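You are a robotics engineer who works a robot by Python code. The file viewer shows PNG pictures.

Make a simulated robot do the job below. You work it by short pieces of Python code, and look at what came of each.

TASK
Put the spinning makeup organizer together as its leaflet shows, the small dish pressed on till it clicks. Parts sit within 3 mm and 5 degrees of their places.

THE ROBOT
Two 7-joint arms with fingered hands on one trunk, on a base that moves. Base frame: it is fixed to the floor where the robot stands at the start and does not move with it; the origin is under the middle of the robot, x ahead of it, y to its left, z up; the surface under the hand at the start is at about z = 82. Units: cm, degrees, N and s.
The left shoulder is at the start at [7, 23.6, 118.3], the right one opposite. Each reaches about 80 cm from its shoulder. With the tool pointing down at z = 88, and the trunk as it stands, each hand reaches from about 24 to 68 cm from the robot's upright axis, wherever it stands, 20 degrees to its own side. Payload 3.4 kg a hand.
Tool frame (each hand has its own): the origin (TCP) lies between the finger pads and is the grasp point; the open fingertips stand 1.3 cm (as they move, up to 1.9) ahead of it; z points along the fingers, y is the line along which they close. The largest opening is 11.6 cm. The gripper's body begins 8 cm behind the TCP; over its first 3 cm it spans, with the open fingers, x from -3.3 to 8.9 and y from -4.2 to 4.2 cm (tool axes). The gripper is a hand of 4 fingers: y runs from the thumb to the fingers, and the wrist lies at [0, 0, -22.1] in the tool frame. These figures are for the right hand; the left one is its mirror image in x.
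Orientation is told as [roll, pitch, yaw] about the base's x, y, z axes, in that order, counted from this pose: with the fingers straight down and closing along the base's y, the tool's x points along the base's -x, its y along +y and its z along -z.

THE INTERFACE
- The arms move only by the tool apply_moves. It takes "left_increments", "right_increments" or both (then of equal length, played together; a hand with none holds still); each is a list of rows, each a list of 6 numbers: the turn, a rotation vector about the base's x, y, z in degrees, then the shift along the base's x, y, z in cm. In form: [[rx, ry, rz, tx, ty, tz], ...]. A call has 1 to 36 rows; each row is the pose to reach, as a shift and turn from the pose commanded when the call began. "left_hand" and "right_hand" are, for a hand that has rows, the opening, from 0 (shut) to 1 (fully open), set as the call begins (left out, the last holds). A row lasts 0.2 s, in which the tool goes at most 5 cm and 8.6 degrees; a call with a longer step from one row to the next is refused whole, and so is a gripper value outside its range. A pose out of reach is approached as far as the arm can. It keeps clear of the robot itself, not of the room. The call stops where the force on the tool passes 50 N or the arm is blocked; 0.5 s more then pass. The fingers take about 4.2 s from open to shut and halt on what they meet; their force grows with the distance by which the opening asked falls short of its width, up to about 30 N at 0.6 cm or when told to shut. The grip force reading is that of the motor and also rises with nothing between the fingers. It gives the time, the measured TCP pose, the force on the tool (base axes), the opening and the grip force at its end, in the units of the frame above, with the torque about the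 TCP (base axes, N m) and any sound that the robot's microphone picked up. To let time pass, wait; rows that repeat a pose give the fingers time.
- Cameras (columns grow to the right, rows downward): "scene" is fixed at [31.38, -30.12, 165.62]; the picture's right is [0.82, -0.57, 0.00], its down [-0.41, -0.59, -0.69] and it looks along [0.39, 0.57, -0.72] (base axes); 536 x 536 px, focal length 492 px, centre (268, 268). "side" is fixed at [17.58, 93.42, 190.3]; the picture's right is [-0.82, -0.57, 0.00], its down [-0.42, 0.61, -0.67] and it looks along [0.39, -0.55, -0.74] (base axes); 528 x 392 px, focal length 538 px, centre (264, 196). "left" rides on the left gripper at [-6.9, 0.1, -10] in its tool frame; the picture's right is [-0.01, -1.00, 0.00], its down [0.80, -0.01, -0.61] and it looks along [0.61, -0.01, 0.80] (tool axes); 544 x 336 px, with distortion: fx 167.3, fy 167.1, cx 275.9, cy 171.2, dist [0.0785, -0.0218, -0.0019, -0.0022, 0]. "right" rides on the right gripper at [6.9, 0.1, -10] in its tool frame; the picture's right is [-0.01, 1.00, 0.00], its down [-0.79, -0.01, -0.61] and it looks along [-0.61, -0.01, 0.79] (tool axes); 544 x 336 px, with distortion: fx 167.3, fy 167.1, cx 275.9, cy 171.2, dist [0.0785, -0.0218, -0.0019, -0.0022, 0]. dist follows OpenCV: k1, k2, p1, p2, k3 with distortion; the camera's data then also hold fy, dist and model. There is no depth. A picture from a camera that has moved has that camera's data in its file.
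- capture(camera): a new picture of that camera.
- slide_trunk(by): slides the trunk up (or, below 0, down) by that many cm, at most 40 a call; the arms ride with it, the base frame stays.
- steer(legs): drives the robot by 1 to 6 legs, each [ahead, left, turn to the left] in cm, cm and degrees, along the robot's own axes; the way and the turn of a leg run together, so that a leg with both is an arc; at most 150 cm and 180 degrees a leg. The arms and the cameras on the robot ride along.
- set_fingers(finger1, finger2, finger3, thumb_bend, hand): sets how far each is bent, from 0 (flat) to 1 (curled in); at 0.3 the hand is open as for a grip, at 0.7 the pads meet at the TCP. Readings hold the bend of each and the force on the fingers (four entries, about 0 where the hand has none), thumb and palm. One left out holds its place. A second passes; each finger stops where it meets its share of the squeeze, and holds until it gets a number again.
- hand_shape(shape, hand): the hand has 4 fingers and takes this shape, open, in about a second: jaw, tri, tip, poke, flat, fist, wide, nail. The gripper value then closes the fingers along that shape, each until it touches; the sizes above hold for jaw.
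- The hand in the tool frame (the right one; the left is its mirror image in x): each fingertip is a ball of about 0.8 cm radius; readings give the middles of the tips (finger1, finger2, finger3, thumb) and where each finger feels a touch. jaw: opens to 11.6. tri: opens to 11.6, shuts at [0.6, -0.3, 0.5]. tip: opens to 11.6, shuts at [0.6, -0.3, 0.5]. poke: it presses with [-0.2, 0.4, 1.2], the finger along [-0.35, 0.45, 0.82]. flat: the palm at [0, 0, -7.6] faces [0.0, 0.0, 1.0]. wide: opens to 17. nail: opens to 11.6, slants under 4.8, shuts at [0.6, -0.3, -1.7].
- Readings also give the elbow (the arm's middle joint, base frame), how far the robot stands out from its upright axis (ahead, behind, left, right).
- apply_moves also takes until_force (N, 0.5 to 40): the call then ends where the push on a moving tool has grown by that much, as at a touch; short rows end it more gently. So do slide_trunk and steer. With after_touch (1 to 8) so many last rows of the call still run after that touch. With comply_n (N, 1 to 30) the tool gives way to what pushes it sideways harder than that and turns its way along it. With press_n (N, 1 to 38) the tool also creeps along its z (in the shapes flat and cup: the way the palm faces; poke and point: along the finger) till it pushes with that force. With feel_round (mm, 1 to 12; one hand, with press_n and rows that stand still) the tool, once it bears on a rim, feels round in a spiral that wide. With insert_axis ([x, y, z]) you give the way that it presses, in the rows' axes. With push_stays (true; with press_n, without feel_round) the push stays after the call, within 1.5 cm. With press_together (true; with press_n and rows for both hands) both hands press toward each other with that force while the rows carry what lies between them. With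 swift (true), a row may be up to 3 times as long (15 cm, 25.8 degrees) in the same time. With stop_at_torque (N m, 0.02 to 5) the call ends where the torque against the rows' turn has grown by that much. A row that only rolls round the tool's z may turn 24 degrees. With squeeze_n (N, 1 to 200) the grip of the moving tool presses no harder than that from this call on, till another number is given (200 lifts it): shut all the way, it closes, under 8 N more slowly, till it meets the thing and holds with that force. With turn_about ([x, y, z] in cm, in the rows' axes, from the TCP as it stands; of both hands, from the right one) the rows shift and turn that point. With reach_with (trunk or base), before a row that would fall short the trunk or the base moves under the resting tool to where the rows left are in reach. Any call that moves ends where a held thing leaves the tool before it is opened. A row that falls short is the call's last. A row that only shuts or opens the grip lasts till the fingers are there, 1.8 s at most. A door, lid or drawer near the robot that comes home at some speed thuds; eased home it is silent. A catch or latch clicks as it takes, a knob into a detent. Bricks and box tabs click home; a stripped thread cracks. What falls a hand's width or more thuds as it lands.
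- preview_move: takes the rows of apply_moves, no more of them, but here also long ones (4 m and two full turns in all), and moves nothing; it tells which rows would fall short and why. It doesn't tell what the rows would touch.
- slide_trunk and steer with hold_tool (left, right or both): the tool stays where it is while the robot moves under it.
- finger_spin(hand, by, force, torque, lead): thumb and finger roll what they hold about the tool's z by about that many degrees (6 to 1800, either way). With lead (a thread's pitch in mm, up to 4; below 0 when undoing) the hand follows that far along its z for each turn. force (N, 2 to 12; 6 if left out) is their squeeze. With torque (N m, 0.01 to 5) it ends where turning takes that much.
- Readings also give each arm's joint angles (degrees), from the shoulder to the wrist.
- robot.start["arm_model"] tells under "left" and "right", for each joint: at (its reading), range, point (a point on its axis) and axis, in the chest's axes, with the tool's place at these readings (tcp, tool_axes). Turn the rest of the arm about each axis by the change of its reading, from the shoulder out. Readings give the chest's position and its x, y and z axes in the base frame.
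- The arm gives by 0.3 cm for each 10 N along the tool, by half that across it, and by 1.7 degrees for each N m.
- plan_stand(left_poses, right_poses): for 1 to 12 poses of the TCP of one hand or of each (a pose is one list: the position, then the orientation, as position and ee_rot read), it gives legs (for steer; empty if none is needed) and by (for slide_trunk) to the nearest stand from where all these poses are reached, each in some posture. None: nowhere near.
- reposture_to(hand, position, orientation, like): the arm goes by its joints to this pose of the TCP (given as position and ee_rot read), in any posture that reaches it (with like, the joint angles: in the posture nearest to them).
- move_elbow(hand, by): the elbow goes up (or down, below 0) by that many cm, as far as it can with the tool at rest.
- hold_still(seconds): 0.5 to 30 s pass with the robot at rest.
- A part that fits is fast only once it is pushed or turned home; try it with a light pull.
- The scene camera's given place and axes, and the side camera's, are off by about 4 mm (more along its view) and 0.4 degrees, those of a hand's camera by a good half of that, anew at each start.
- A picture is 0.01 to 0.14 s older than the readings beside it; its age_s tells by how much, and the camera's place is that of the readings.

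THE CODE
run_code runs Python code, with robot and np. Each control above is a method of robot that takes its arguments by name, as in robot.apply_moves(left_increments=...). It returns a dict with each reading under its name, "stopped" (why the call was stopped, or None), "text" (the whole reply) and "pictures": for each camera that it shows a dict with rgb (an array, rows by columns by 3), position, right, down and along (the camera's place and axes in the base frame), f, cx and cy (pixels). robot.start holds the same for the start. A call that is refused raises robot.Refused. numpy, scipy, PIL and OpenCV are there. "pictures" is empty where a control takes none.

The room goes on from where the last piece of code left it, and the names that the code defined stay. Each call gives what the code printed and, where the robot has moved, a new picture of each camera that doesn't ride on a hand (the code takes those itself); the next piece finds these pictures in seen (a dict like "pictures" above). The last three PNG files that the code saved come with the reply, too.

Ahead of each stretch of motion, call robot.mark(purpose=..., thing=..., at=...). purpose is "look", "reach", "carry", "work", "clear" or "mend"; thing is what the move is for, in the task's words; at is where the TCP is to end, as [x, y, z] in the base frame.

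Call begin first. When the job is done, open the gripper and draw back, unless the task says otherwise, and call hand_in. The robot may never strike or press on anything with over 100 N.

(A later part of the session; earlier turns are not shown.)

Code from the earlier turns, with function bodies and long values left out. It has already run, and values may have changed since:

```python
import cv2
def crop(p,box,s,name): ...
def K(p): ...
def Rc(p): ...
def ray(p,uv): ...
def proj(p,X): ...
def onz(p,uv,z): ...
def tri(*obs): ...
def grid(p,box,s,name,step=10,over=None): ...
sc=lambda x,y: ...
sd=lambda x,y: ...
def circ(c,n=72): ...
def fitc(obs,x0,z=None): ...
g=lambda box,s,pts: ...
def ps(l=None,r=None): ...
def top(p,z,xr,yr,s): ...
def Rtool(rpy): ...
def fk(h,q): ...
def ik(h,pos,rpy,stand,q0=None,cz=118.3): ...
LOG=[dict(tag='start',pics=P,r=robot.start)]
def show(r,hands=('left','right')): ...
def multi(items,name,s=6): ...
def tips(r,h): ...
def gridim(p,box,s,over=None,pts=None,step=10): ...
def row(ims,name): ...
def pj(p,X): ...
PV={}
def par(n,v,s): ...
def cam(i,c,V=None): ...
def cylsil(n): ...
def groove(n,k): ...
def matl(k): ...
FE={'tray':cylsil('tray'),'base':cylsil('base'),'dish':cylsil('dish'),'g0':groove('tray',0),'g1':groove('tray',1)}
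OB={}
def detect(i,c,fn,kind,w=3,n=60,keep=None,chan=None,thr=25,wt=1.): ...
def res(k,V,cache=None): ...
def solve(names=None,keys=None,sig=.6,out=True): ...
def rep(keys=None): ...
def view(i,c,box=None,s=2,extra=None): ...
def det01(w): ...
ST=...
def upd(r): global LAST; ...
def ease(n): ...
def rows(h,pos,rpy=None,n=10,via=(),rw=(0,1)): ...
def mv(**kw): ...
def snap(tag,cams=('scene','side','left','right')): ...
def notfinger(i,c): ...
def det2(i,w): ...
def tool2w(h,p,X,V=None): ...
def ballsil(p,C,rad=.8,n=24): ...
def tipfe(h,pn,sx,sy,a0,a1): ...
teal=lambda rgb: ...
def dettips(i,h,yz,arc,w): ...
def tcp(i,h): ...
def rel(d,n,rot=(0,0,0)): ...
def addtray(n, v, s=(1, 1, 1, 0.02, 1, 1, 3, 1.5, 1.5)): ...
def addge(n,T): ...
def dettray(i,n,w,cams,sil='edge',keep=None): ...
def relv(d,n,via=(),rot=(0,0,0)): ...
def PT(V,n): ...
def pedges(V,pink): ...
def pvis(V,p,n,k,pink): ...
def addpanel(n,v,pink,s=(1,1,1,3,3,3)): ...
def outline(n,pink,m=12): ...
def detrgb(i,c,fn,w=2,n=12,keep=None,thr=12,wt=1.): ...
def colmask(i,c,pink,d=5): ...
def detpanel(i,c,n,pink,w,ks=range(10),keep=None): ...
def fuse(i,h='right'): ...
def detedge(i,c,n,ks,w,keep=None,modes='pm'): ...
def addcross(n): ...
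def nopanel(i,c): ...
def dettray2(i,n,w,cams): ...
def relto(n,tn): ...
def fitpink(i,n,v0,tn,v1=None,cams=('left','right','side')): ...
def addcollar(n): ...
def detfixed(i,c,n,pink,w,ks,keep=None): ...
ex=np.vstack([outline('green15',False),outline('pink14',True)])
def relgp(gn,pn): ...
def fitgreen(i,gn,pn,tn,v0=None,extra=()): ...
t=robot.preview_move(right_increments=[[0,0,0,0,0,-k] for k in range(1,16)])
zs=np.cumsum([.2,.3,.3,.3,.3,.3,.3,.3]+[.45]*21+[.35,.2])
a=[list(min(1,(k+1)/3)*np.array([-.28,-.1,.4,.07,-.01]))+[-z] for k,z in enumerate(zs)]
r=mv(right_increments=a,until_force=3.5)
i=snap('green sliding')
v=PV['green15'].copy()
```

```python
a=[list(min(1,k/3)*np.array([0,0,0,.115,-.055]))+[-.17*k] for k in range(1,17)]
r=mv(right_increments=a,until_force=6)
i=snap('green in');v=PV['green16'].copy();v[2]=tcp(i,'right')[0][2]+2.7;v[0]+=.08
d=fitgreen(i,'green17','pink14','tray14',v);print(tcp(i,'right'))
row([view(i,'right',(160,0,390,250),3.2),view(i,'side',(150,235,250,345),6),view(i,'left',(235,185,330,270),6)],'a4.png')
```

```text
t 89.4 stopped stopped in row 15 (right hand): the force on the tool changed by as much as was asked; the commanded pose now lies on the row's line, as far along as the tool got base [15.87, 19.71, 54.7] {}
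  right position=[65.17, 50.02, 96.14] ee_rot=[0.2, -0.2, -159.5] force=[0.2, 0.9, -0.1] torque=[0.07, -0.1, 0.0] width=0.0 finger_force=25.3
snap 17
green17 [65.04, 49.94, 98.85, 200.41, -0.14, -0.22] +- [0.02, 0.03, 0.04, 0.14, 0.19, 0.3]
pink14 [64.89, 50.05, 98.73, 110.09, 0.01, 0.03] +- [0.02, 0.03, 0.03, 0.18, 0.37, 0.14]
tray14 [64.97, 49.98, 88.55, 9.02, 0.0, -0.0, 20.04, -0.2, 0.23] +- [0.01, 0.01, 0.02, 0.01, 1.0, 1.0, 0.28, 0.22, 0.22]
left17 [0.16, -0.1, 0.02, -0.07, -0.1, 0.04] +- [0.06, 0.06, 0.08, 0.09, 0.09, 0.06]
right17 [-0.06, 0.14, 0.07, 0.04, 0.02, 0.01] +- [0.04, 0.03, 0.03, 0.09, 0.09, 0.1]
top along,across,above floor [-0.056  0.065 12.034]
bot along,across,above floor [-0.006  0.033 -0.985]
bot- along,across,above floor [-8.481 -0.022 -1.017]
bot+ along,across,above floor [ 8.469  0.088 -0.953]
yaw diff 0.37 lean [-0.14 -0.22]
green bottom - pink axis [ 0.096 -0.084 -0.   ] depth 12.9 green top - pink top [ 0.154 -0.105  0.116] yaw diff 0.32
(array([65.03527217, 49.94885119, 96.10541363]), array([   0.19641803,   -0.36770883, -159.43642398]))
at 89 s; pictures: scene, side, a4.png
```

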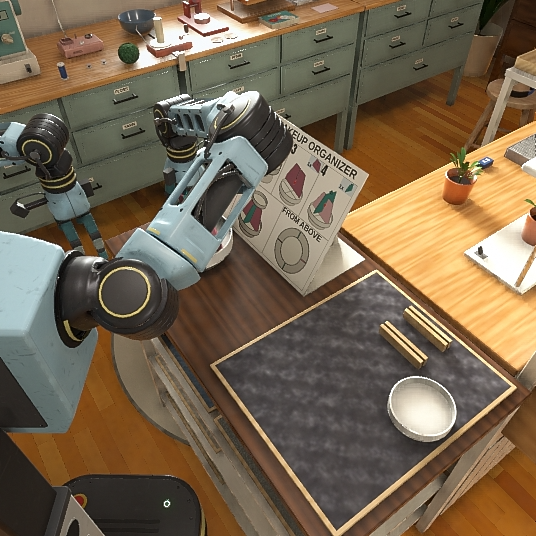

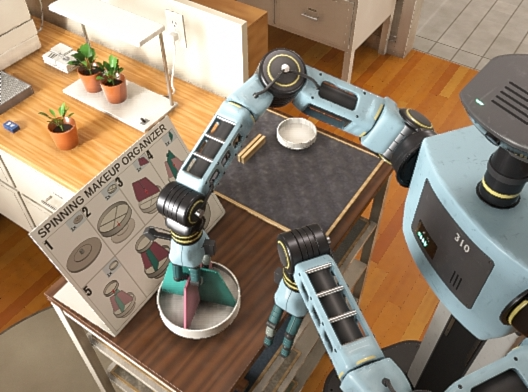

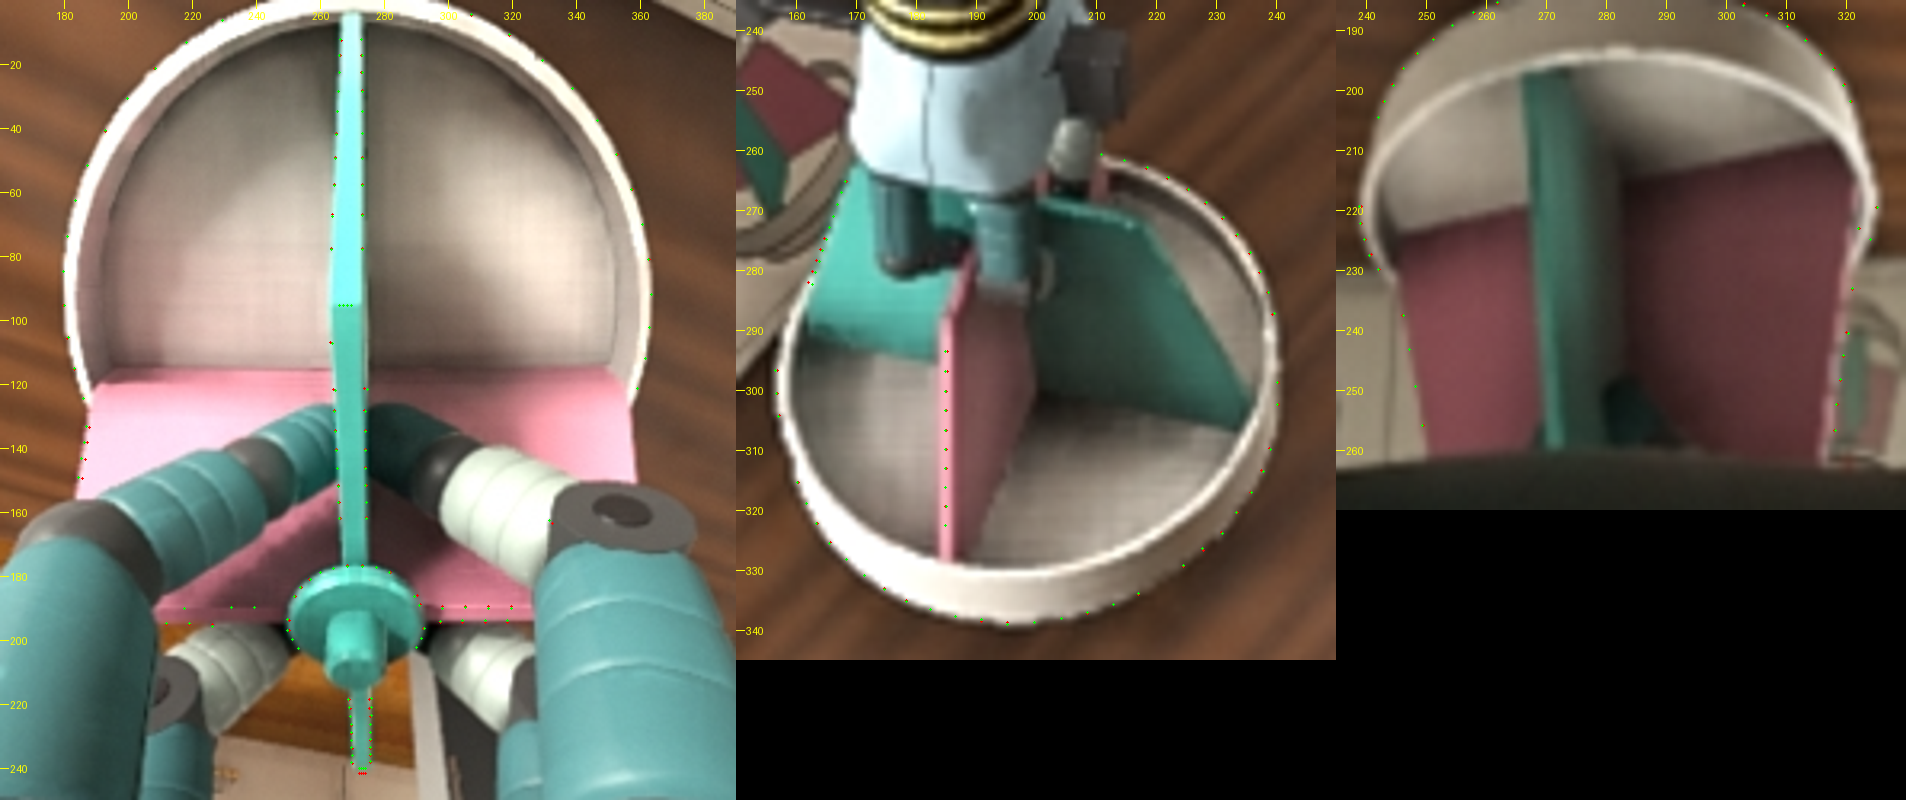

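```python
r=mv(right_increments=[[0,0,0,-.03,.02,-.2]]+[[0,0,0,-.06,.04,-.45]]*3);print(r['right_mean force'])
if r['right_mean force'][2]>5:
    robot.mark(purpose='clear',thing='green divider panel',at=[65,50,103])
    r=mv(right_increments=[[0,0,0,0,0,.2],[0,0,0,0,0,.35]]+[[0,0,0,0,0,.4]]*5,right_hand=.3)
    r=mv(right_increments=[[0,0,0,0,0,z] for z in(.4,1.4,2.8,4.4,5.9,7)])
    i=snap('green released');fuse(i)
    a=rows('right',[77.6,-10.41,91],[0,0,200],24,via=[[66,40,106],[77.6,-10.41,101]])
    print(robot.preview_move(right_increments=a+[a[-1][:5]+[a[-1][5]-6]])['text'])
    row([view(i,'right',(160,0,390,250),4,np.vstack([outline('green17',False),outline('pink14',True)]))],'a5.png')
```

```text
t 90.3 stopped None base [15.87, 19.71, 54.7] {}
  right position=[65.18, 50.05, 95.93] ee_rot=[0.1, -0.1, -159.6] force=[1.2, -0.8, 11.4] torque=[-0.01, -0.05, -0.04] width=0.0 finger_force=25.3
[0.82, -0.15, 9.95]
t 91.8 stopped None base [15.87, 19.71, 54.7] {}
  right position=[65.06, 49.92, 95.94] ee_rot=[0.3, -0.5, -159.5] force=[0.4, 0.6, -0.1] torque=[0.01, 0.01, 0.0] width=3.5 finger_force=0.0
t 93.5 stopped None base [15.87, 19.71, 54.7] {}
  right position=[65.02, 49.91, 102.94] ee_rot=[0.3, -0.5, -159.5] force=[-0.2, -0.8, 0.1] torque=[0.01, 0.0, -0.01] width=3.5 finger_force=0.1
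snap 18
fused [ 65.06  50.03 102.98] [   0.23   -0.42 -159.48]
every row is in reach
right fingertips at the last pose, as now bent (base frame): [[80.3, -12.2, 84.7], [76.7, -13.4, 84.7], [75.0, -8.7, 84.7], [78.5, -7.5, 84.6]]
at 94 s; pictures: scene, side, a5.png
```

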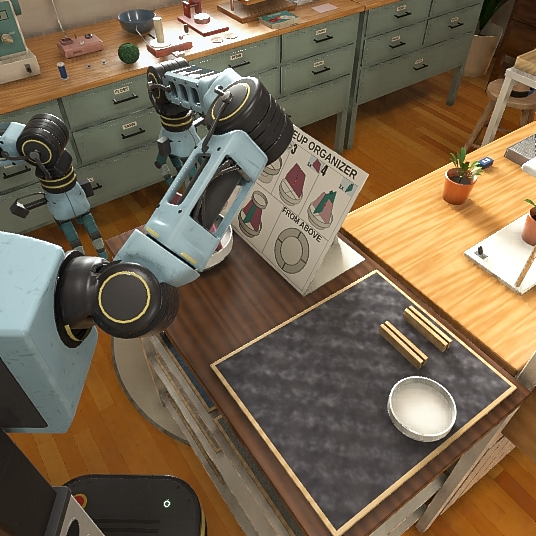

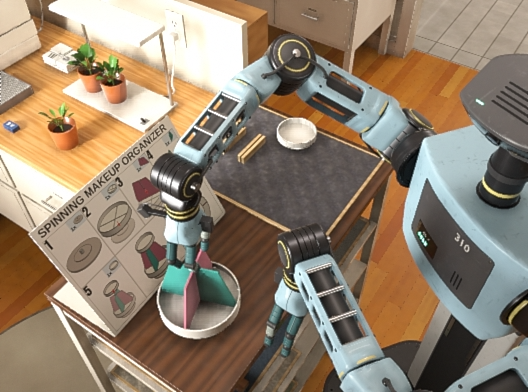

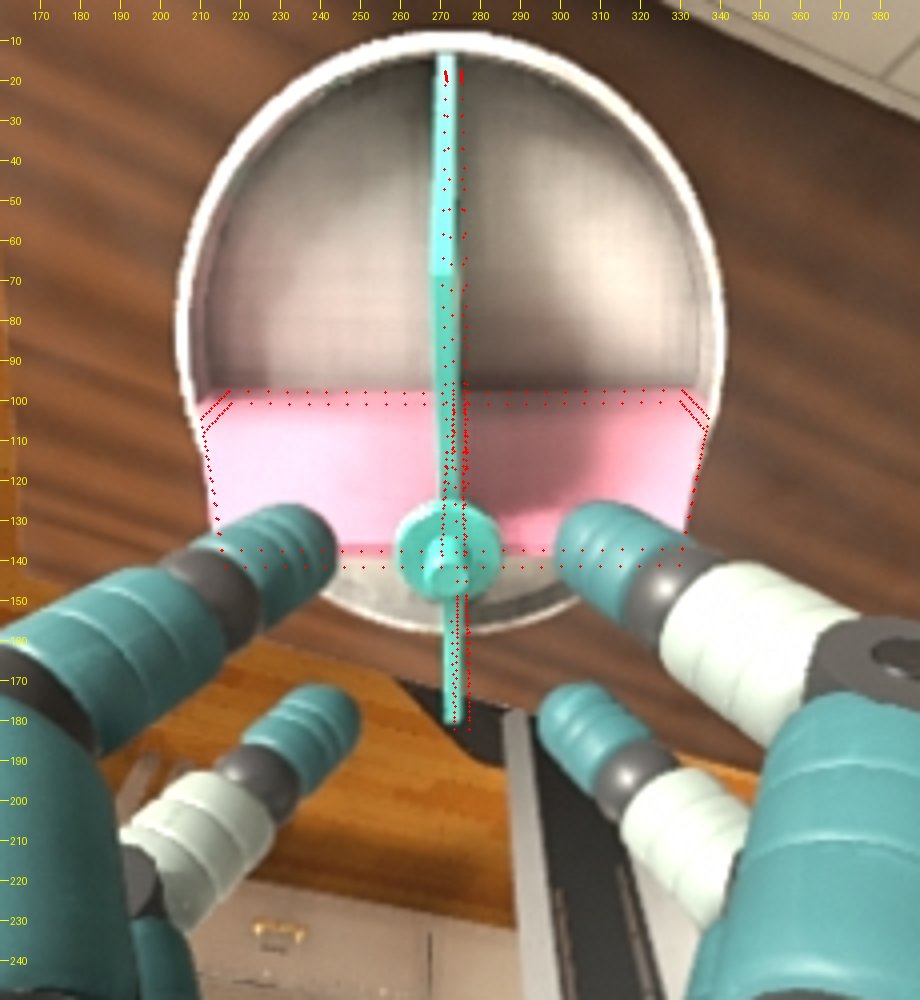

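```python
robot.mark(purpose='reach',thing='small dish',at=[77.6,-10.41,85.4])
r=robot.hand_shape(shape='wide',hand='right');show(r,['right']);print(r['right_fingertips'])
r=mv(right_increments=a,right_hand=.78);print(r['right_fingertips'],r['right_joint angles'],r['right_elbow'])
i=snap('over dish');fuse(i)
row([view(i,'right',(100,0,450,260),3,circ(PV['dish']))],'a.png');row([view(i,'side',(145,235,255,350),7),view(i,'scene',(145,180,245,285),7)],'b.png')
```

```text
t 94.4 stopped None base [15.87, 19.71, 54.7] {}
  right position=[65.02, 49.91, 102.94] ee_rot=[0.3, -0.5, -159.5] force=[0.0, -0.4, 0.3] torque=[0.0, 0.02, 0.0] width=16.85 finger_force=0.0
[[1.86, 9.2, -1.09], [-1.84, 9.31, -1.2], [-1.81, -9.07, -1.06], [1.79, -9.28, -1.31]]
t 99.6 stopped None base [15.87, 19.71, 54.7] {}
  right position=[77.64, -10.5, 91.2] ee_rot=[0.4, -0.2, -160.3] force=[-0.8, 0.6, 0.9] torque=[-0.02, 0.01, -0.03] width=13.09 finger_force=0.1
[[1.97, 7.34, -0.08], [-1.93, 7.43, 0.01], [-1.91, -7.33, -0.01], [1.8, -7.32, 0.02]] [-58.6, 41.9, 79.0, 92.8, -113.0, 101.4, -100.3] [47.42, -13.0, 108.67]
snap 19
fused [ 77.67 -10.46  91.16] [   0.39   -0.19 -160.29]
at 100 s; pictures: scene, side, a.png, b.png
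```

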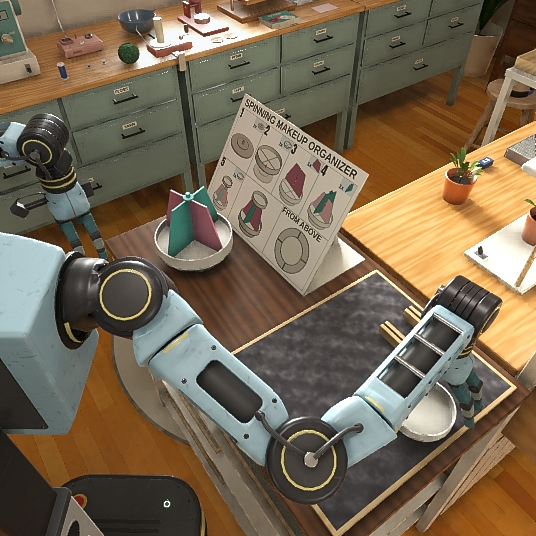

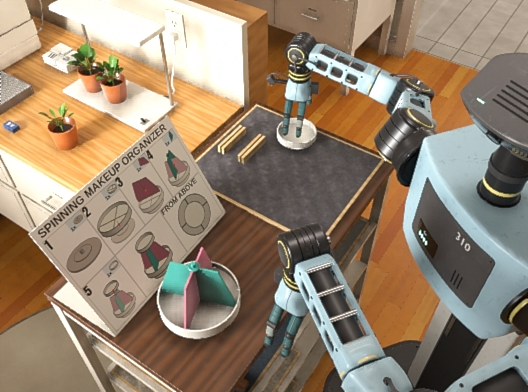

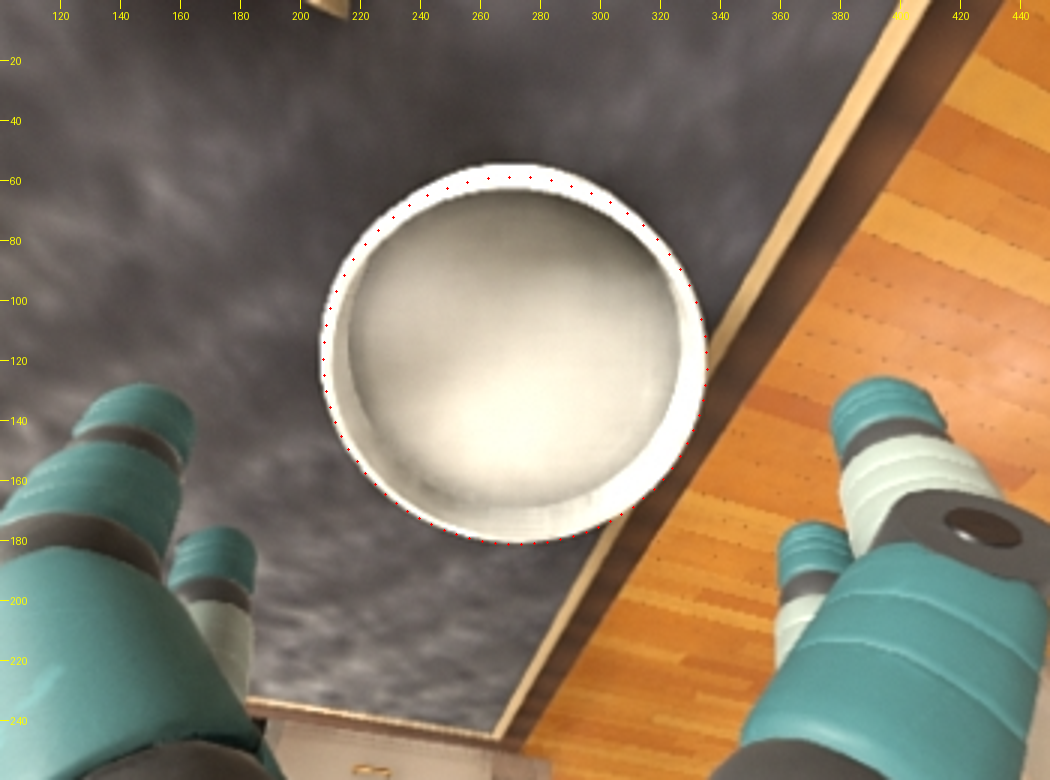

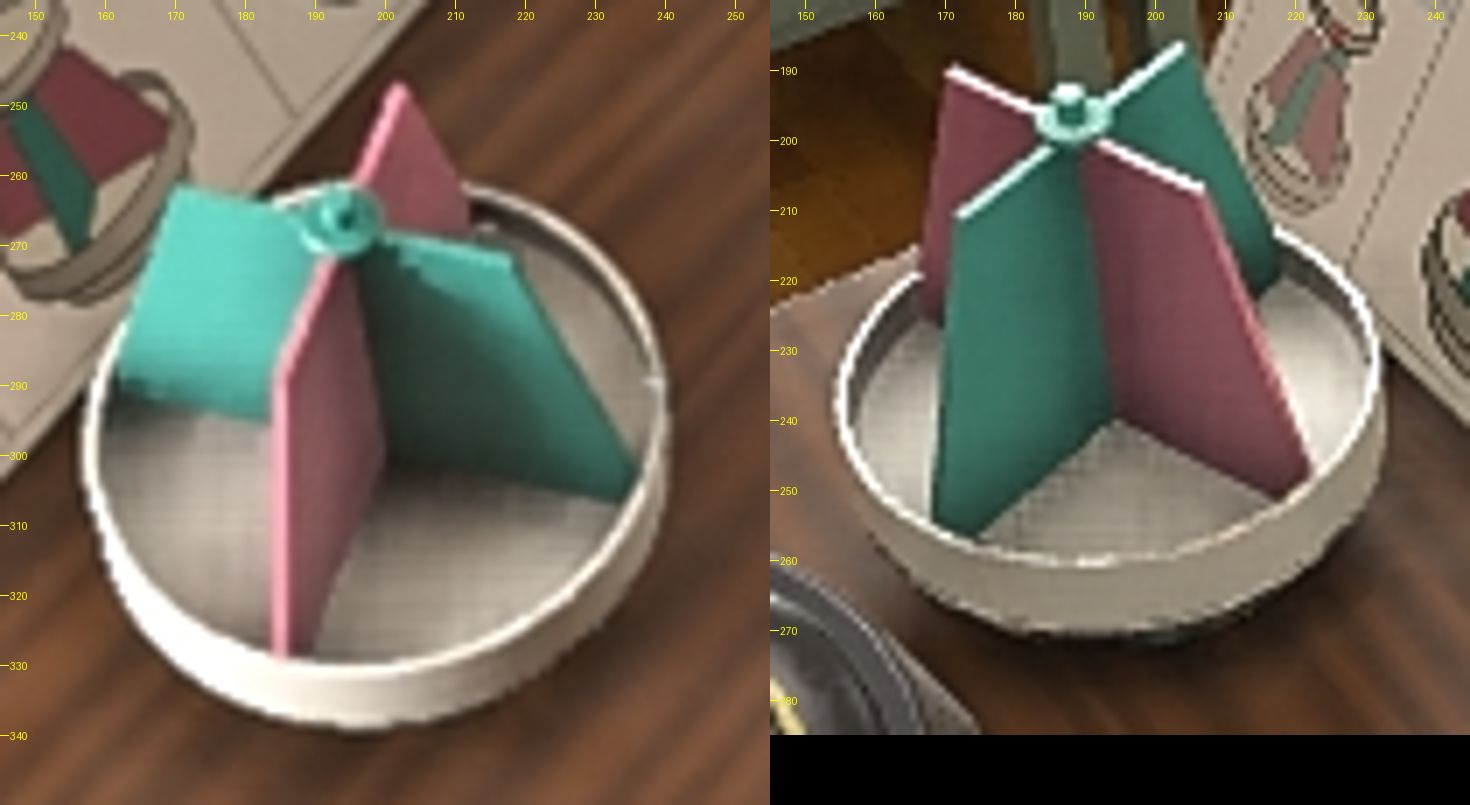

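```python
addpanel('green19',[64.98,50,98.75,200.2,0,0],False,(1,1,.3,1,1,.2));addcross('green19');addcollar('green19');addpanel('pink19',[64.98,50,98.75,110.1,0,0],True,(1,1,.3,1,1,.2));addtray('tray19',PV['tray6'].copy(),(.1,.1,.05,.01,1,1,5,.3,.3))
for n in('right18','right19','left19'):par(n,[0]*6,[.1]*3+[.1]*3)
for w in(2.5,1.4):
    dettray2(19,'tray19',w,('left','side','scene'));dettray2(18,'tray19',w,('right',));detect(19,'left','m0','bright',w,24,thr=35,keep=notfinger(19,'left'))
    for c in('scene','side'):
        detfixed(19,c,'pink19',True,min(w,1.6),[0,5,6,7],keep=lambda uv,X:np.hypot(X[0]-65,X[1]-50)>2);detrgb(19,c,'green19_col',1.4,16)
    detfixed(19,'scene','green19',False,1.5,[0,5,6,7]);detfixed(19,'side','green19',False,1.5,[5])
    detedge(18,'right','green19',[5,6,7],w);detrgb(18,'right','green19_col',w,30);detedge(18,'right','pink19',[6,7],w,keep=notfinger(18,'right'))
    for j in(0,3):detrgb(18,'right',f'green19_x{j}',w+1,4,thr=3)
    detect(19,'right','dish','sil',w,60,keep=notfinger(19,'right'))
    for k in range(4):detect(19,'right',f'm{k}','bright',w,24,thr=35,keep=notfinger(19,'right'))
    solve(['green19','pink19','tray19','right18','right19','left19','dish'],[k for k in OB if k[0] in(18,19) or k[2]=='dish'],sig=.3 if w<2 else 1,out=w<2)
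relto('green19','tray19');relto('pink19','tray19')
ST['right']=tcp(19,'right');print(ST['right']);v=PV['dish']
r=mv(right_increments=rows('right',[v[0],v[1],85.5],[0,0,200],7))
r=mv(right_increments=[[0]*6],right_hand=0,squeeze_n=25)
print(r['right_finger forces'],r['right_fingertips'],r.get('right_touch'),r['right_mean force'])
i=snap('dish gripped');fuse(i)
row([view(i,'right',(100,0,450,260),3,circ(PV['dish']))],'a.png')
```

```text
green19 [64.97, 49.97, 98.75, 200.08, -0.54, 0.01] +- [0.03, 0.03, 0.04, 0.18, 0.27, 0.17]
pink19 [64.99, 50.01, 98.67, 110.07, 0.32, 0.02] +- [0.04, 0.05, 0.06, 0.24, 0.52, 0.19]
tray19 [64.97, 49.99, 88.56, 9.01, 0.0, 0.0, 20.06, 0.07, 0.02] +- [0.02, 0.02, 0.03, 0.01, 1.0, 1.0, 5.0, 0.24, 0.25]
right18 [0.13, 0.14, 0.13, 0.08, -0.07, -0.01] +- [0.04, 0.05, 0.04, 0.09, 0.09, 0.1]
right19 [0.07, 0.04, 0.11, 0.03, 0.02, 0.03] +- [0.03, 0.04, 0.03, 0.08, 0.08, 0.07]
left19 [0.15, -0.1, 0.0, -0.06, -0.1, 0.02] +- [0.06, 0.06, 0.09, 0.09, 0.09, 0.06]
dish [77.62, -10.41, 86.1, 5.81, 83.89] +- [0.02, 0.01, 0.04, 0.02, 0.06]
top along,across,above floor [3.0000e-03 1.3000e-02 1.1926e+01]
bot along,across,above floor [ 1.000e-03 -1.100e-01 -1.092e+00]
bot- along,across,above floor [-8.474 -0.114 -1.09 ]
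bot+ along,across,above floor [ 8.476 -0.107 -1.093]
yaw diff 0.02 lean [-0.54  0.01]
top along,across,above floor [ 0.012 -0.029 11.845]
bot along,across,above floor [ 0.008  0.044 -1.173]
bot- along,across,above floor [-8.467  0.042 -1.171]
bot+ along,across,above floor [ 8.483  0.047 -1.176]
yaw diff 0.02 lean [0.32 0.02]
(array([ 77.63075092, -10.51050362,  91.05313916]), array([   0.33934003,   -0.20834094, -160.2656315 ]))
t 101.4 stopped None base [15.87, 19.71, 54.7] {}
  right position=[77.54, -10.5, 85.54] ee_rot=[-0.1, 0.0, -159.9] force=[-0.5, 0.7, -0.2] torque=[0.03, 0.0, 0.0] width=13.09 finger_force=0.0
t 104.0 stopped None base [15.87, 19.71, 54.7] {}
  right position=[77.69, -10.46, 85.61] ee_rot=[-0.1, -0.1, -159.8] force=[-0.4, -0.2, 1.8] torque=[-0.03, 0.04, 0.0] width=10.79 finger_force=24.5
[26.9, 27.5, 25.2, 0.0, 28.1, 0.0] [[1.85, 6.07, 0.48], [-1.91, 6.1, 0.57], [-1.88, -5.93, 0.59], [1.9, -5.98, 0.66]] [[1.68, 5.65, -0.53], [-1.67, 5.48, -0.55], [-1.65, -5.44, -0.56], [1.71, -5.42, -0.45]] [-0.32, 0.05, 0.26]
snap 20
fused [ 77.67 -10.36  85.6 ] [-1.1000e-01 -7.0000e-02 -1.5978e+02]
at 104 s; pictures: scene, side, a.png
```

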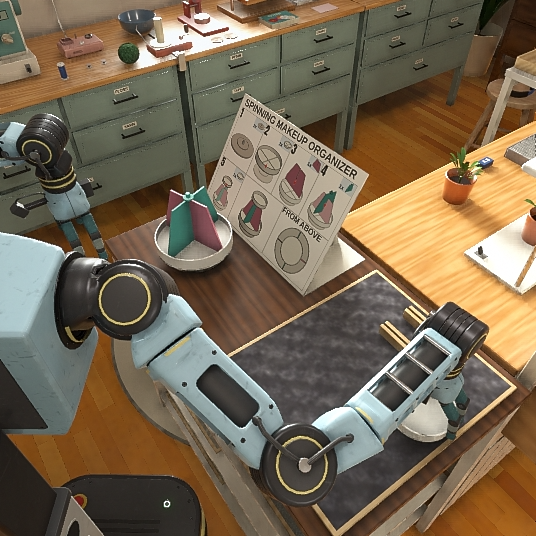

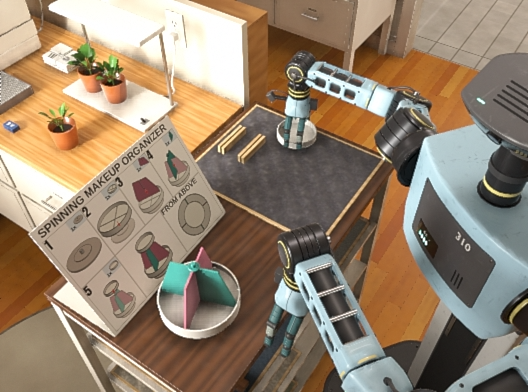

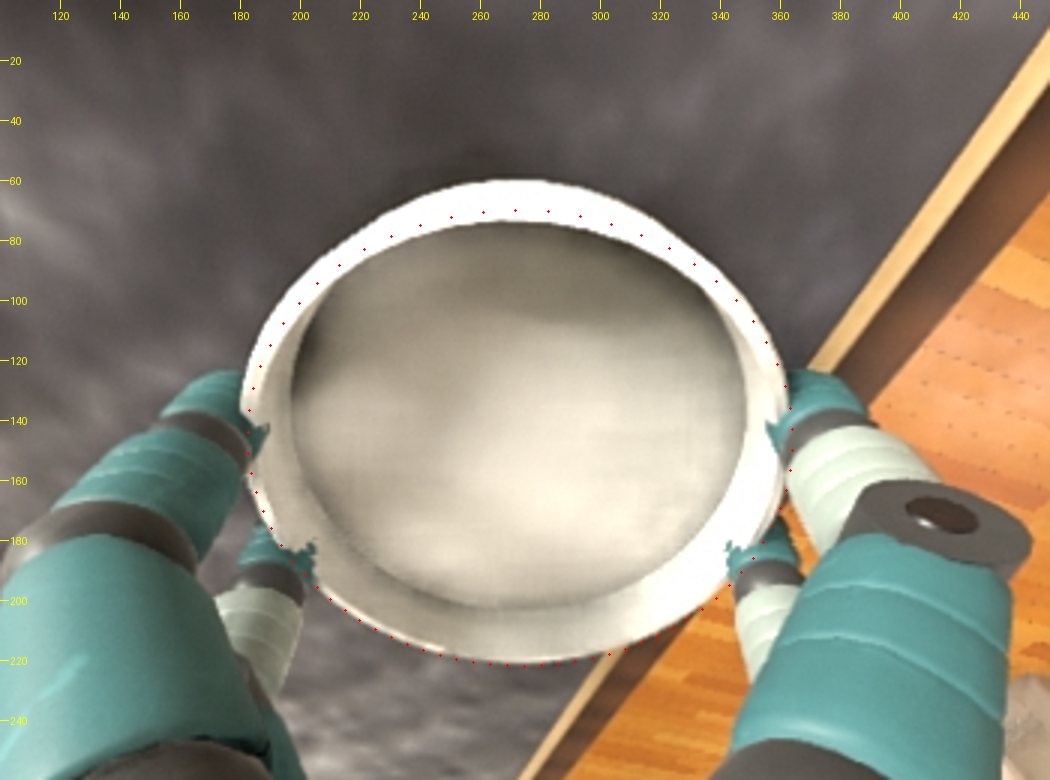

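```python
robot.mark(purpose='carry',thing='small dish',at=[64.97,49.98,102.0])
a=rows('right',[64.97,49.98,103.7],[0,0,200],30,via=[[77.67,-10.4,97],[70,15,107],[65,49.5,106.5]])
t=robot.preview_move(right_increments=a)['text'];print(t)
if t.startswith('every row'):
    r=mv(right_increments=a);print(r['right_joint angles'],r['right_finger forces'],r['right_fingertips'],r.get('right_touch'))
    i=snap('dish over knob');fuse(i)
    c=[*ST['right'][0][:2],ST['right'][0][2]+.5,5.81];ex=np.vstack([circ(c),circ(PV['tray19']),outline('green19',False),outline('pink19',True)])
    row([view(i,'right',(140,0,410,240),3.2,ex),view(i,'side',(145,215,255,350),6,ex),view(i,'scene',(145,150,245,285),5,ex)],'a.png')
```

```text
every row is in reach
right fingertips at the last pose, as now bent (base frame): [[68.8, 44.9, 103.1], [65.2, 43.6, 103.1], [61.1, 54.9, 103.0], [64.7, 56.3, 103.0]]
t 110.5 stopped None base [15.87, 19.71, 54.7] {}
  right position=[64.73, 50.04, 103.54] ee_rot=[0.0, 0.3, -160.2] force=[0.2, 0.0, -0.5] torque=[-0.03, 0.02, 0.01] width=10.79 finger_force=25.2
[-57.0, 141.7, 55.8, 87.0, -64.2, 80.0, -16.2] [26.9, 28.3, 25.1, 0.0, 30.3, 0.0] [[1.85, 6.07, 0.48], [-1.91, 6.1, 0.57], [-1.96, -5.87, 0.44], [1.9, -5.98, 0.66]] [[1.78, 5.49, -0.45], [-1.65, 5.46, -0.52], [-1.67, -5.28, -0.5], [1.77, -5.46, -0.49]]
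snap 21
fused [ 64.8   50.03 103.53] [-2.0000e-02  3.5000e-01 -1.6019e+02]
at 111 s; pictures: scene, side
```

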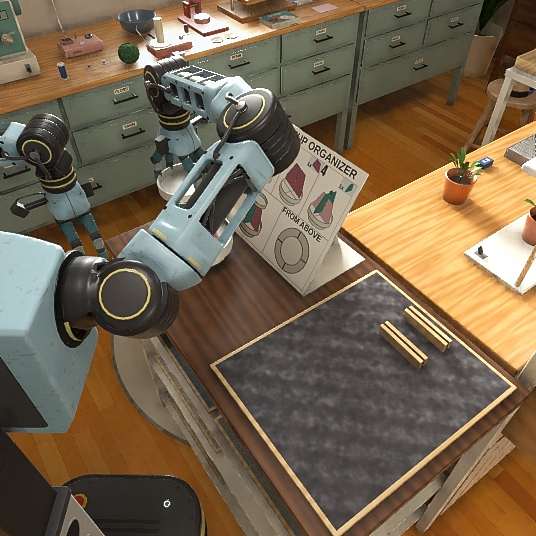

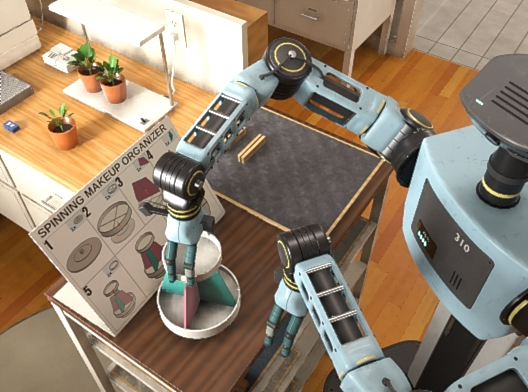

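```python
def adddish(n,v):
    par(n,v,[1,1,1,2,2])
    def T(V,X):
        v=V[n];return X@cv2.Rodrigues(np.radians([v[3],v[4],0.]))[0].T+v[:3]
    def sil(V,p,t):
        v=V[n];R_=V['dish'][3];a=t*2*np.pi;nn=np.c_[np.cos(a),np.sin(a)];vis=((p['position'][:2]-v[:2]-R_*nn)*nn).sum(1)>0
        return T(V,np.c_[R_*nn,np.where(vis,V['dish'][4]-V['dish'][2],0)])
    FE[n]=sil;return T
def fitdish(i,n,v0,cams=('right','side','scene'),tn='tray19'):
    T=adddish(n,v0);par(f'right{i}',[0]*6,[.12]*3+[.1]*3)
    for w in(2.5,1.4):
        dettray2(i,tn,w,('right','side'))
        for k in(0,1):OB.pop((i,'right',f'{tn}g{k}'),None)
        for c in cams:detect(i,c,n,'sil',w if c=='right' else 1.4,70,keep=notfinger(i,c),thr=15)
        solve([n,f'right{i}'],[k for k in OB if k[0]==i],sig=.3 if w<2 else 1,out=w<2)
    rep([k for k in OB if k[0]==i]);hub=T(PV,np.array([[0,0,-3.4]]))[0];print('hub',hub.round(3),'tcp',tcp(i,'right'));return hub
hub=fitdish(21,'dish21',[64.8,50.03,104.03,0,0])
row([view(21,'right',(140,0,410,240),3.2),view(21,'side',(145,215,255,350),6),view(21,'scene',(145,150,245,285),5)],'a6.png')
```

```text
dish21 [64.87, 49.99, 104.05, 0.08, -0.15] +- [0.03, 0.03, 0.05, 0.31, 0.43]
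right21 [-0.03, 0.11, 0.08, 0.04, 0.0, -0.0] +- [0.04, 0.05, 0.04, 0.08, 0.09, 0.1]
(21, 'right', 'tray19') 27 med 0.01 mad 0.11 | (21, 'side', 'tray19') 39 med -0.12 mad 0.15 | (21, 'right', 'dish21') 45 med -0.02 mad 0.09 | (21, 'side', 'dish21') 18 med 0.03 mad 0.2 | (21, 'scene', 'dish21') 11 med -0.06 mad 0.12 | 
hub [ 64.882  49.99  100.652] tcp (array([ 64.7348024 ,  49.99887311, 103.51942734]), array([-3.64685767e-02,  3.60372104e-01, -1.60185257e+02]))
at 111 s; pictures: none, as the robot has not moved
```

```python
robot.mark(purpose='work',thing='small dish',at=[64.9,49.98,102.0])
a=[list(min(1,k/3)*np.array([0,0,0,.1,-.02]))+[-.14*k] for k in range(1,15)]
r=mv(right_increments=a,until_force=4);print([l for l in r['text'].split('\n') if not l.startswith('left')])
i=snap('dish touching');hub=fitdish(i,'dish22',[64.97,49.98,ST['right'][0][2]+.52,0,0])
row([view(i,'right',(140,0,410,240),3.2),view(i,'side',(145,215,255,350),6)],'a7.png')
```

```text
t 113.9 stopped stopped in row 14 (right hand): the force on the tool changed by as much as was asked; the commanded pose now lies on the row's line, as far along as the tool got base [15.87, 19.71, 54.7] {'heard': 'snap'}
  right position=[64.97, 49.92, 101.95] ee_rot=[-0.1, 0.2, -160.2] force=[-0.5, -0.1, -1.6] torque=[0.0, 0.08, 0.0] width=10.79 finger_force=24.7
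['time_s: 113.9', 'right_position: [64.97, 49.92, 101.95]', 'right_ee_rot: [-0.1, 0.2, -160.2]', 'right_force: [-0.5, -0.1, -1.6]', 'right_torque: [0.0, 0.08, 0.0]', 'right_width: 10.79', 'right_finger_force: 24.7', 'right_shape: wide', 'right_bend: [0.33, 0.33, 0.35, 0.33]', 'right_finger forces: [26.9, 28.9, 25.8, 0.0, 30.3, 0.1]', 'right_fingertips: [[1.85, 6.07, 0.48], [-1.91, 6.1, 0.57], [-1.96, -5.87, 0.44], [1.9, -5.98, 0.66]]', 'right_touch: [[1.65, 5.66, -0.49], [-1.71, 5.4, -0.52], [-1.62, -5.35, -0.49], [1.64, -5.35, -0.54]]', 'right_joint angles: [-58.2, 141.7, 54.8, 87.3, -64.7, 78.0, -16.3]', 'right_elbow: [64.0, 19.73, 129.36]', "right joints allow a turn about the tool's z of: [190.0, -150.0]", 'trunk travel left (down, up): [-69.3, 24.7]', 'robot x, y, heading: [15.87, 19.71, 54.7]', 'stands out: [61.2, 26.3, 32.0, 46.5]', 'chest position: [16.66, 19.92, 118.65]', 'chest axes: [[0.5762, 0.8173, -0.0032], [-0.8173, 0.5762, 0.0008], [0.0025, 0.0021, 1.0]]', 'heard: snap', "stopped in row 14 (right hand): the force on the tool changed by as much as was asked; the commanded pose now lies on the row's line, as far along as the tool got"]
snap 22
dish22 [65.02, 50.03, 102.47, -0.43, 0.28] +- [0.04, 0.03, 0.05, 0.39, 0.5]
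right22 [0.02, 0.18, 0.12, 0.04, -0.01, -0.0] +- [0.04, 0.05, 0.04, 0.09, 0.09, 0.1]
(22, 'right', 'tray19') 27 med 0.0 mad 0.11 | (22, 'side', 'tray19') 38 med -0.13 mad 0.14 | (22, 'right', 'dish22') 34 med 0.0 mad 0.07 | (22, 'side', 'dish22') 16 med -0.01 mad 0.1 | (22, 'scene', 'dish22') 11 med -0.06 mad 0.09 | 
hub [65.007 50.005 99.067] tcp (array([ 64.90568697,  50.02530992, 101.93608616]), array([-2.65139615e-02,  1.63677668e-01, -1.60127966e+02]))
at 114 s; pictures: scene, side, a7.png
```

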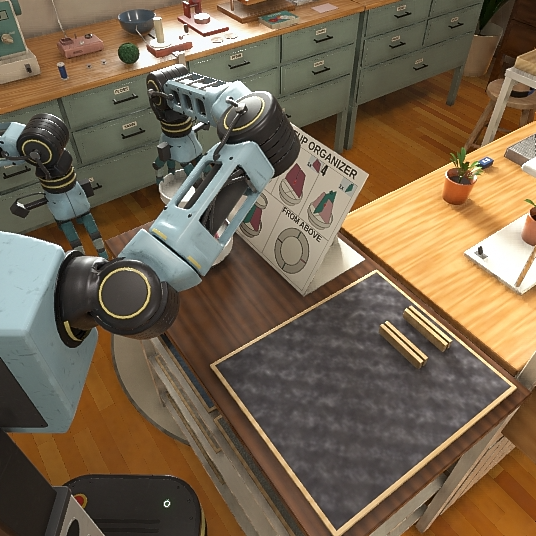

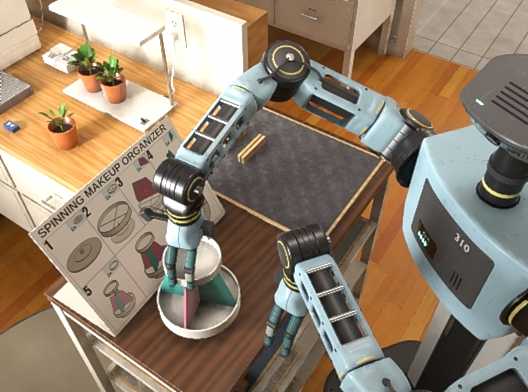

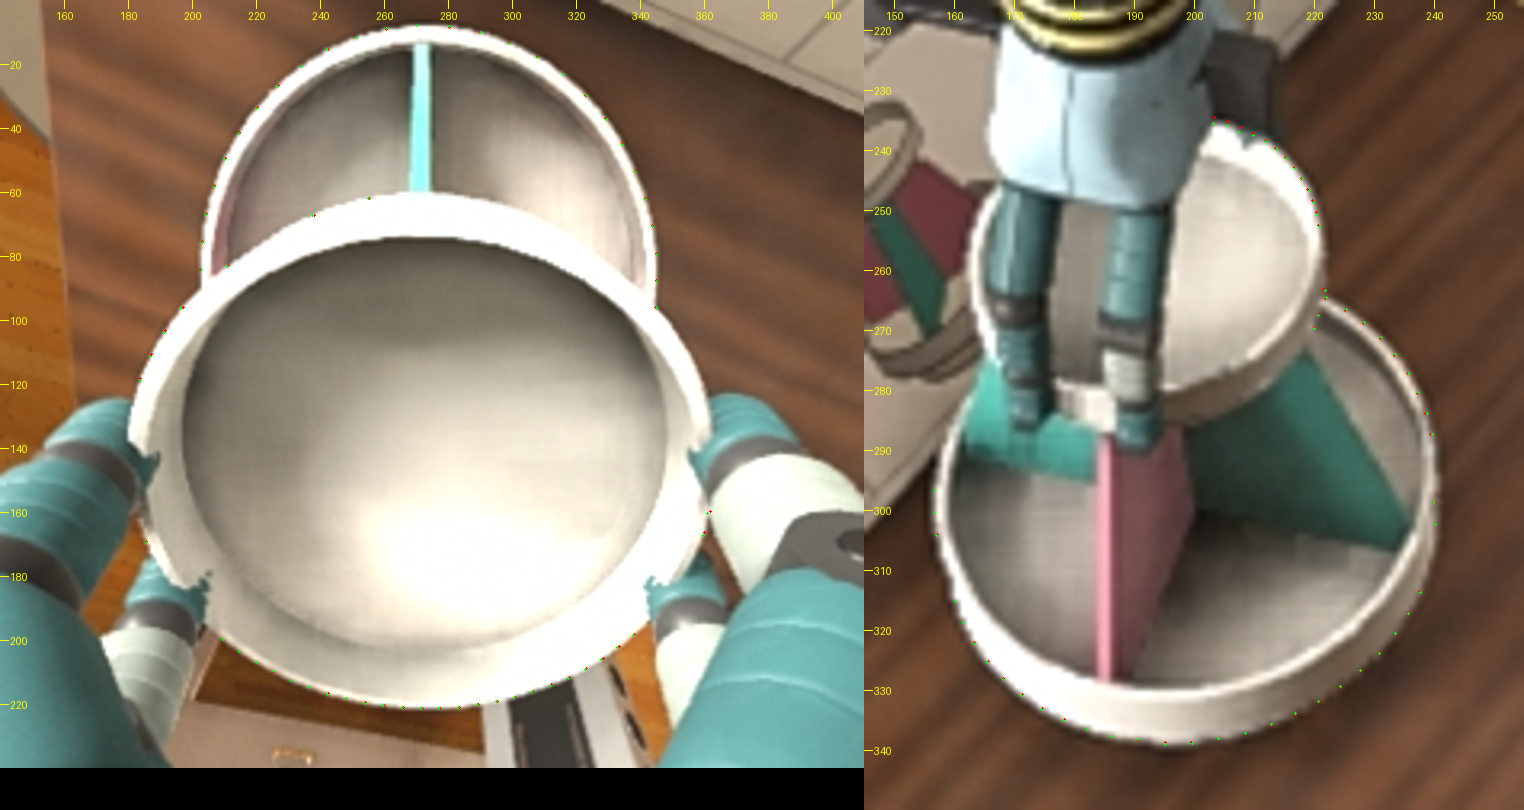

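```python
r=mv(right_increments=[[0,0,0,0,0,-.25]]+[[0,0,0,0,0,-.5]]*3);print(r['right_mean force'])
r=mv(right_increments=[[0,0,0,0,0,z] for z in(.3,.6,.8,.8,.8,.8)]);print(r['right_mean force'])
i=snap('pull');hub=fitdish(i,'dish23',[64.97,49.98,ST['right'][0][2]+.52,0,0])
for j in(22,23):
    n=f'gz{j}';addpanel(n,PV['green19'].copy(),False,(.04,.04,1,.2,.2,.1))
    for k,md in((0,'far'),(5,'near')):detect(j,'side',f'{n}_{k}{md}','edge',2,14,chan=lambda a:a[...,1]-a[...,0],thr=15,keep=lambda uv,X:X[2]<96)
    solve([n],[k for k in OB if k[2].startswith(n)],sig=.5)
df=np.clip(128+2*(LOG[23]['pics']['side']['rgb'].astype(int)-LOG[22]['pics']['side']['rgb']),0,255).astype(np.uint8)
row([view(i,'side',(145,215,255,350),6),gridim({'rgb':df},(145,215,255,350),6)],'a8.png')
```

```text
t 115.3 stopped None base [15.87, 19.71, 54.7] {}
  right position=[64.95, 49.97, 101.9] ee_rot=[0.1, 0.3, -160.2] force=[0.7, -1.5, 7.4] torque=[-0.17, 0.06, 0.01] width=10.66 finger_force=24.8
[-0.35, -1.48, 7.46]
t 117.2 stopped None base [15.87, 19.71, 54.7] {}
  right position=[65.08, 50.09, 102.39] ee_rot=[0.0, 0.2, -160.2] force=[1.0, -0.3, -2.5] torque=[-0.06, 0.06, 0.01] width=10.67 finger_force=25.2
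[-0.21, -0.66, -1.57]
snap 23
dish23 [65.1, 50.04, 102.89, -0.07, 0.59] +- [0.03, 0.04, 0.06, 0.41, 0.48]
right23 [0.17, 0.09, 0.12, 0.03, -0.06, -0.02] +- [0.04, 0.05, 0.05, 0.09, 0.09, 0.1]
(23, 'right', 'tray19') 26 med 0.01 mad 0.08 | (23, 'side', 'tray19') 38 med -0.14 mad 0.17 | (23, 'right', 'dish23') 37 med -0.01 mad 0.06 | (23, 'side', 'dish23') 8 med 0.03 mad 0.07 | (23, 'scene', 'dish23') 11 med -0.02 mad 0.13 | 
hub [65.061 50.038 99.494] tcp (array([ 64.96652726,  50.06140764, 102.34738394]), array([ 2.80373153e-02,  1.02580249e-01, -1.60186974e+02]))
gz22 [64.98, 49.99, 98.47, 200.06, -0.56, 0.02] +- [0.04, 0.03, 0.13, 0.2, 0.2, 0.1]
gz23 [65.0, 50.01, 98.83, 200.03, -0.59, 0.04] +- [0.04, 0.03, 0.13, 0.2, 0.2, 0.1]
at 117 s; pictures: scene, side, a8.png
```

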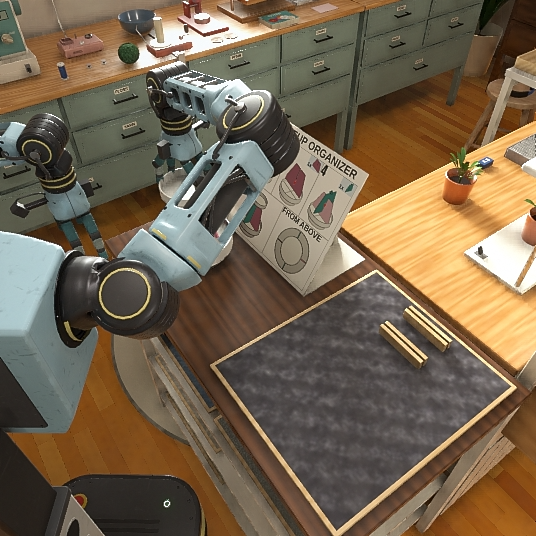

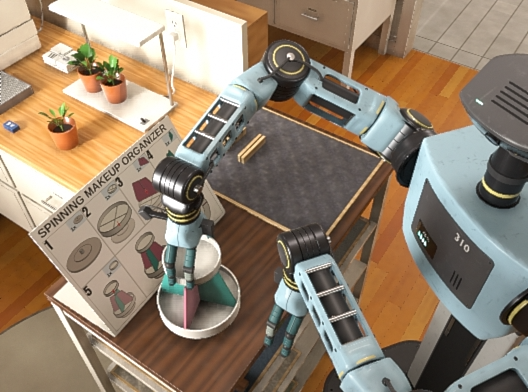

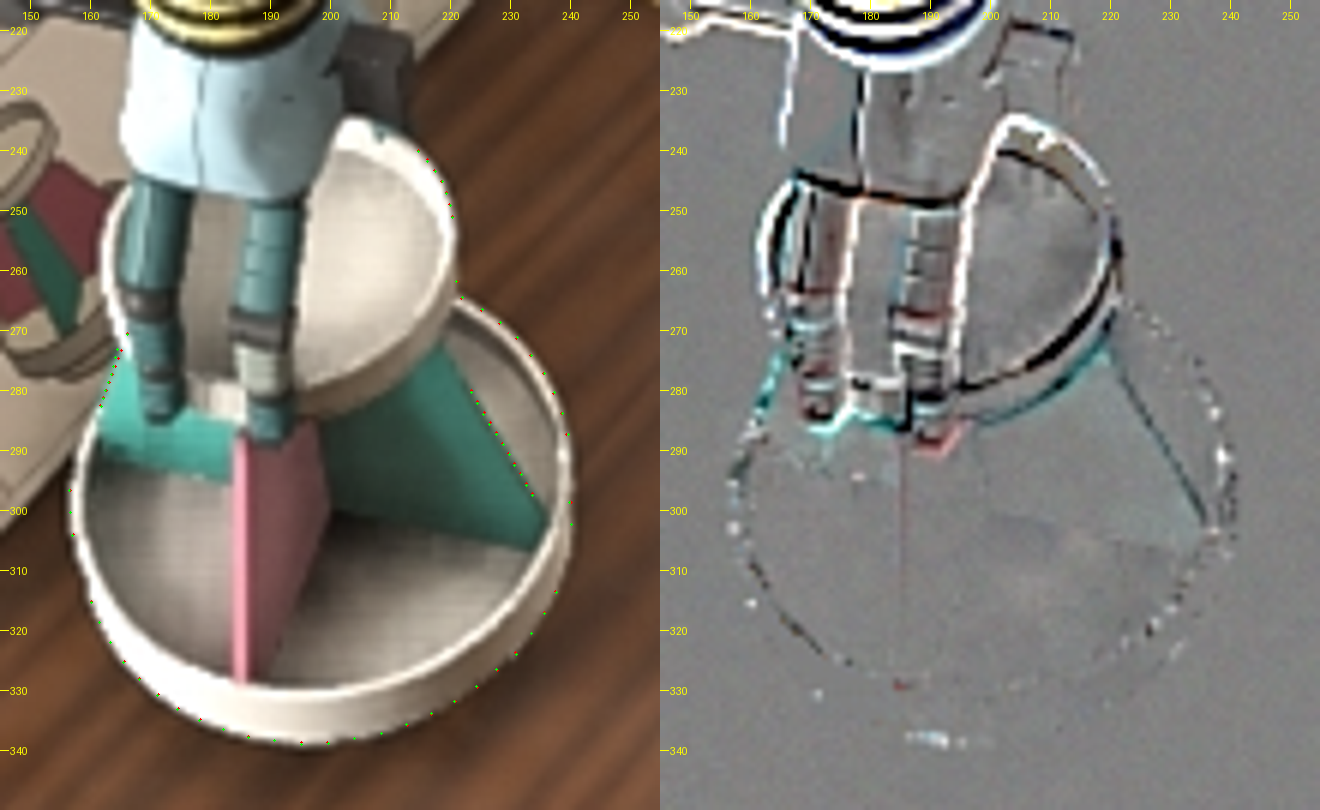

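```python
r=mv(right_increments=[[0,0,0,-.03,-.02,-.25],[0,0,0,-.07,-.04,-.5]]+[[0,0,0,-.07,-.04,-.78]]*3);print(r['right_mean force'])
if r['right_mean force'][2]>3:
    robot.mark(purpose='clear',thing='small dish',at=[70,8,107])
    r=mv(right_increments=[[0,0,0,0,0,.15],[0,0,0,0,0,.25]]+[[0,0,0,0,0,.3]]*5,right_hand=.85);print(r['right_finger forces'])
    if r['right_width']>13 and max(r['right_finger forces'])<1:
        a=rows('right',[70,8,107],None,22,via=[[65,50,108],[65,45,110]]);print(np.round(a[:8],1))
        t=robot.preview_move(right_increments=a)['text'];print(t)
        if t.startswith('every row'): r=mv(right_increments=a)
i=snap('final')
row([view(i,'side',(145,215,255,350),6),view(i,'scene',(145,150,245,285),6),view(i,'left',(230,170,335,270),6)],'a9.png')
```

```text
t 118.8 stopped None base [15.87, 19.71, 54.7] {}
  right position=[64.95, 50.04, 101.98] ee_rot=[-0.1, 0.4, -160.1] force=[2.1, 0.1, 9.2] torque=[-0.1, 0.02, -0.01] width=10.67 finger_force=25.0
[1.92, 0.17, 8.21]
t 120.4 stopped None base [15.87, 19.71, 54.7] {}
  right position=[64.91, 50.02, 101.92] ee_rot=[-0.1, 0.4, -160.1] force=[-0.6, -0.1, 0.0] torque=[-0.01, 0.0, 0.0] width=14.57 finger_force=0.0
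[0.0, 0.0, 0.1, 0.0, 0.0, 0.0]
[[ 0.   0.   0.   0.  -0.   0.2]
 [ 0.   0.   0.   0.  -0.   1. ]
 [ 0.   0.   0.   0.  -0.1  2.2]
 [ 0.   0.   0.   0.1 -0.3  3.8]
 [ 0.   0.   0.   0.1 -1.   5.7]
 [ 0.   0.   0.   0.1 -2.8  7.2]
 [ 0.   0.   0.   0.4 -5.6  7.3]
 [ 0.   0.   0.   0.7 -8.5  7.3]]
right hand would fall short: row 16, 17, 18, 19, 20, 21, 22 (row 16: joint 1, 6 at its end (1 is at the shoulder); short by 1.0 cm and 0.0 degrees; another posture of the arm reaches the last pose; with reach_with the robot looks for a place from which the rows are in reach)
right fingertips at the last pose, as now bent (base frame): [[74.5, 1.1, 107.4], [71.0, -0.2, 107.4], [65.5, 14.8, 107.3], [69.0, 16.2, 107.4]]
snap 24
at 120 s; pictures: scene, side, a9.png
```

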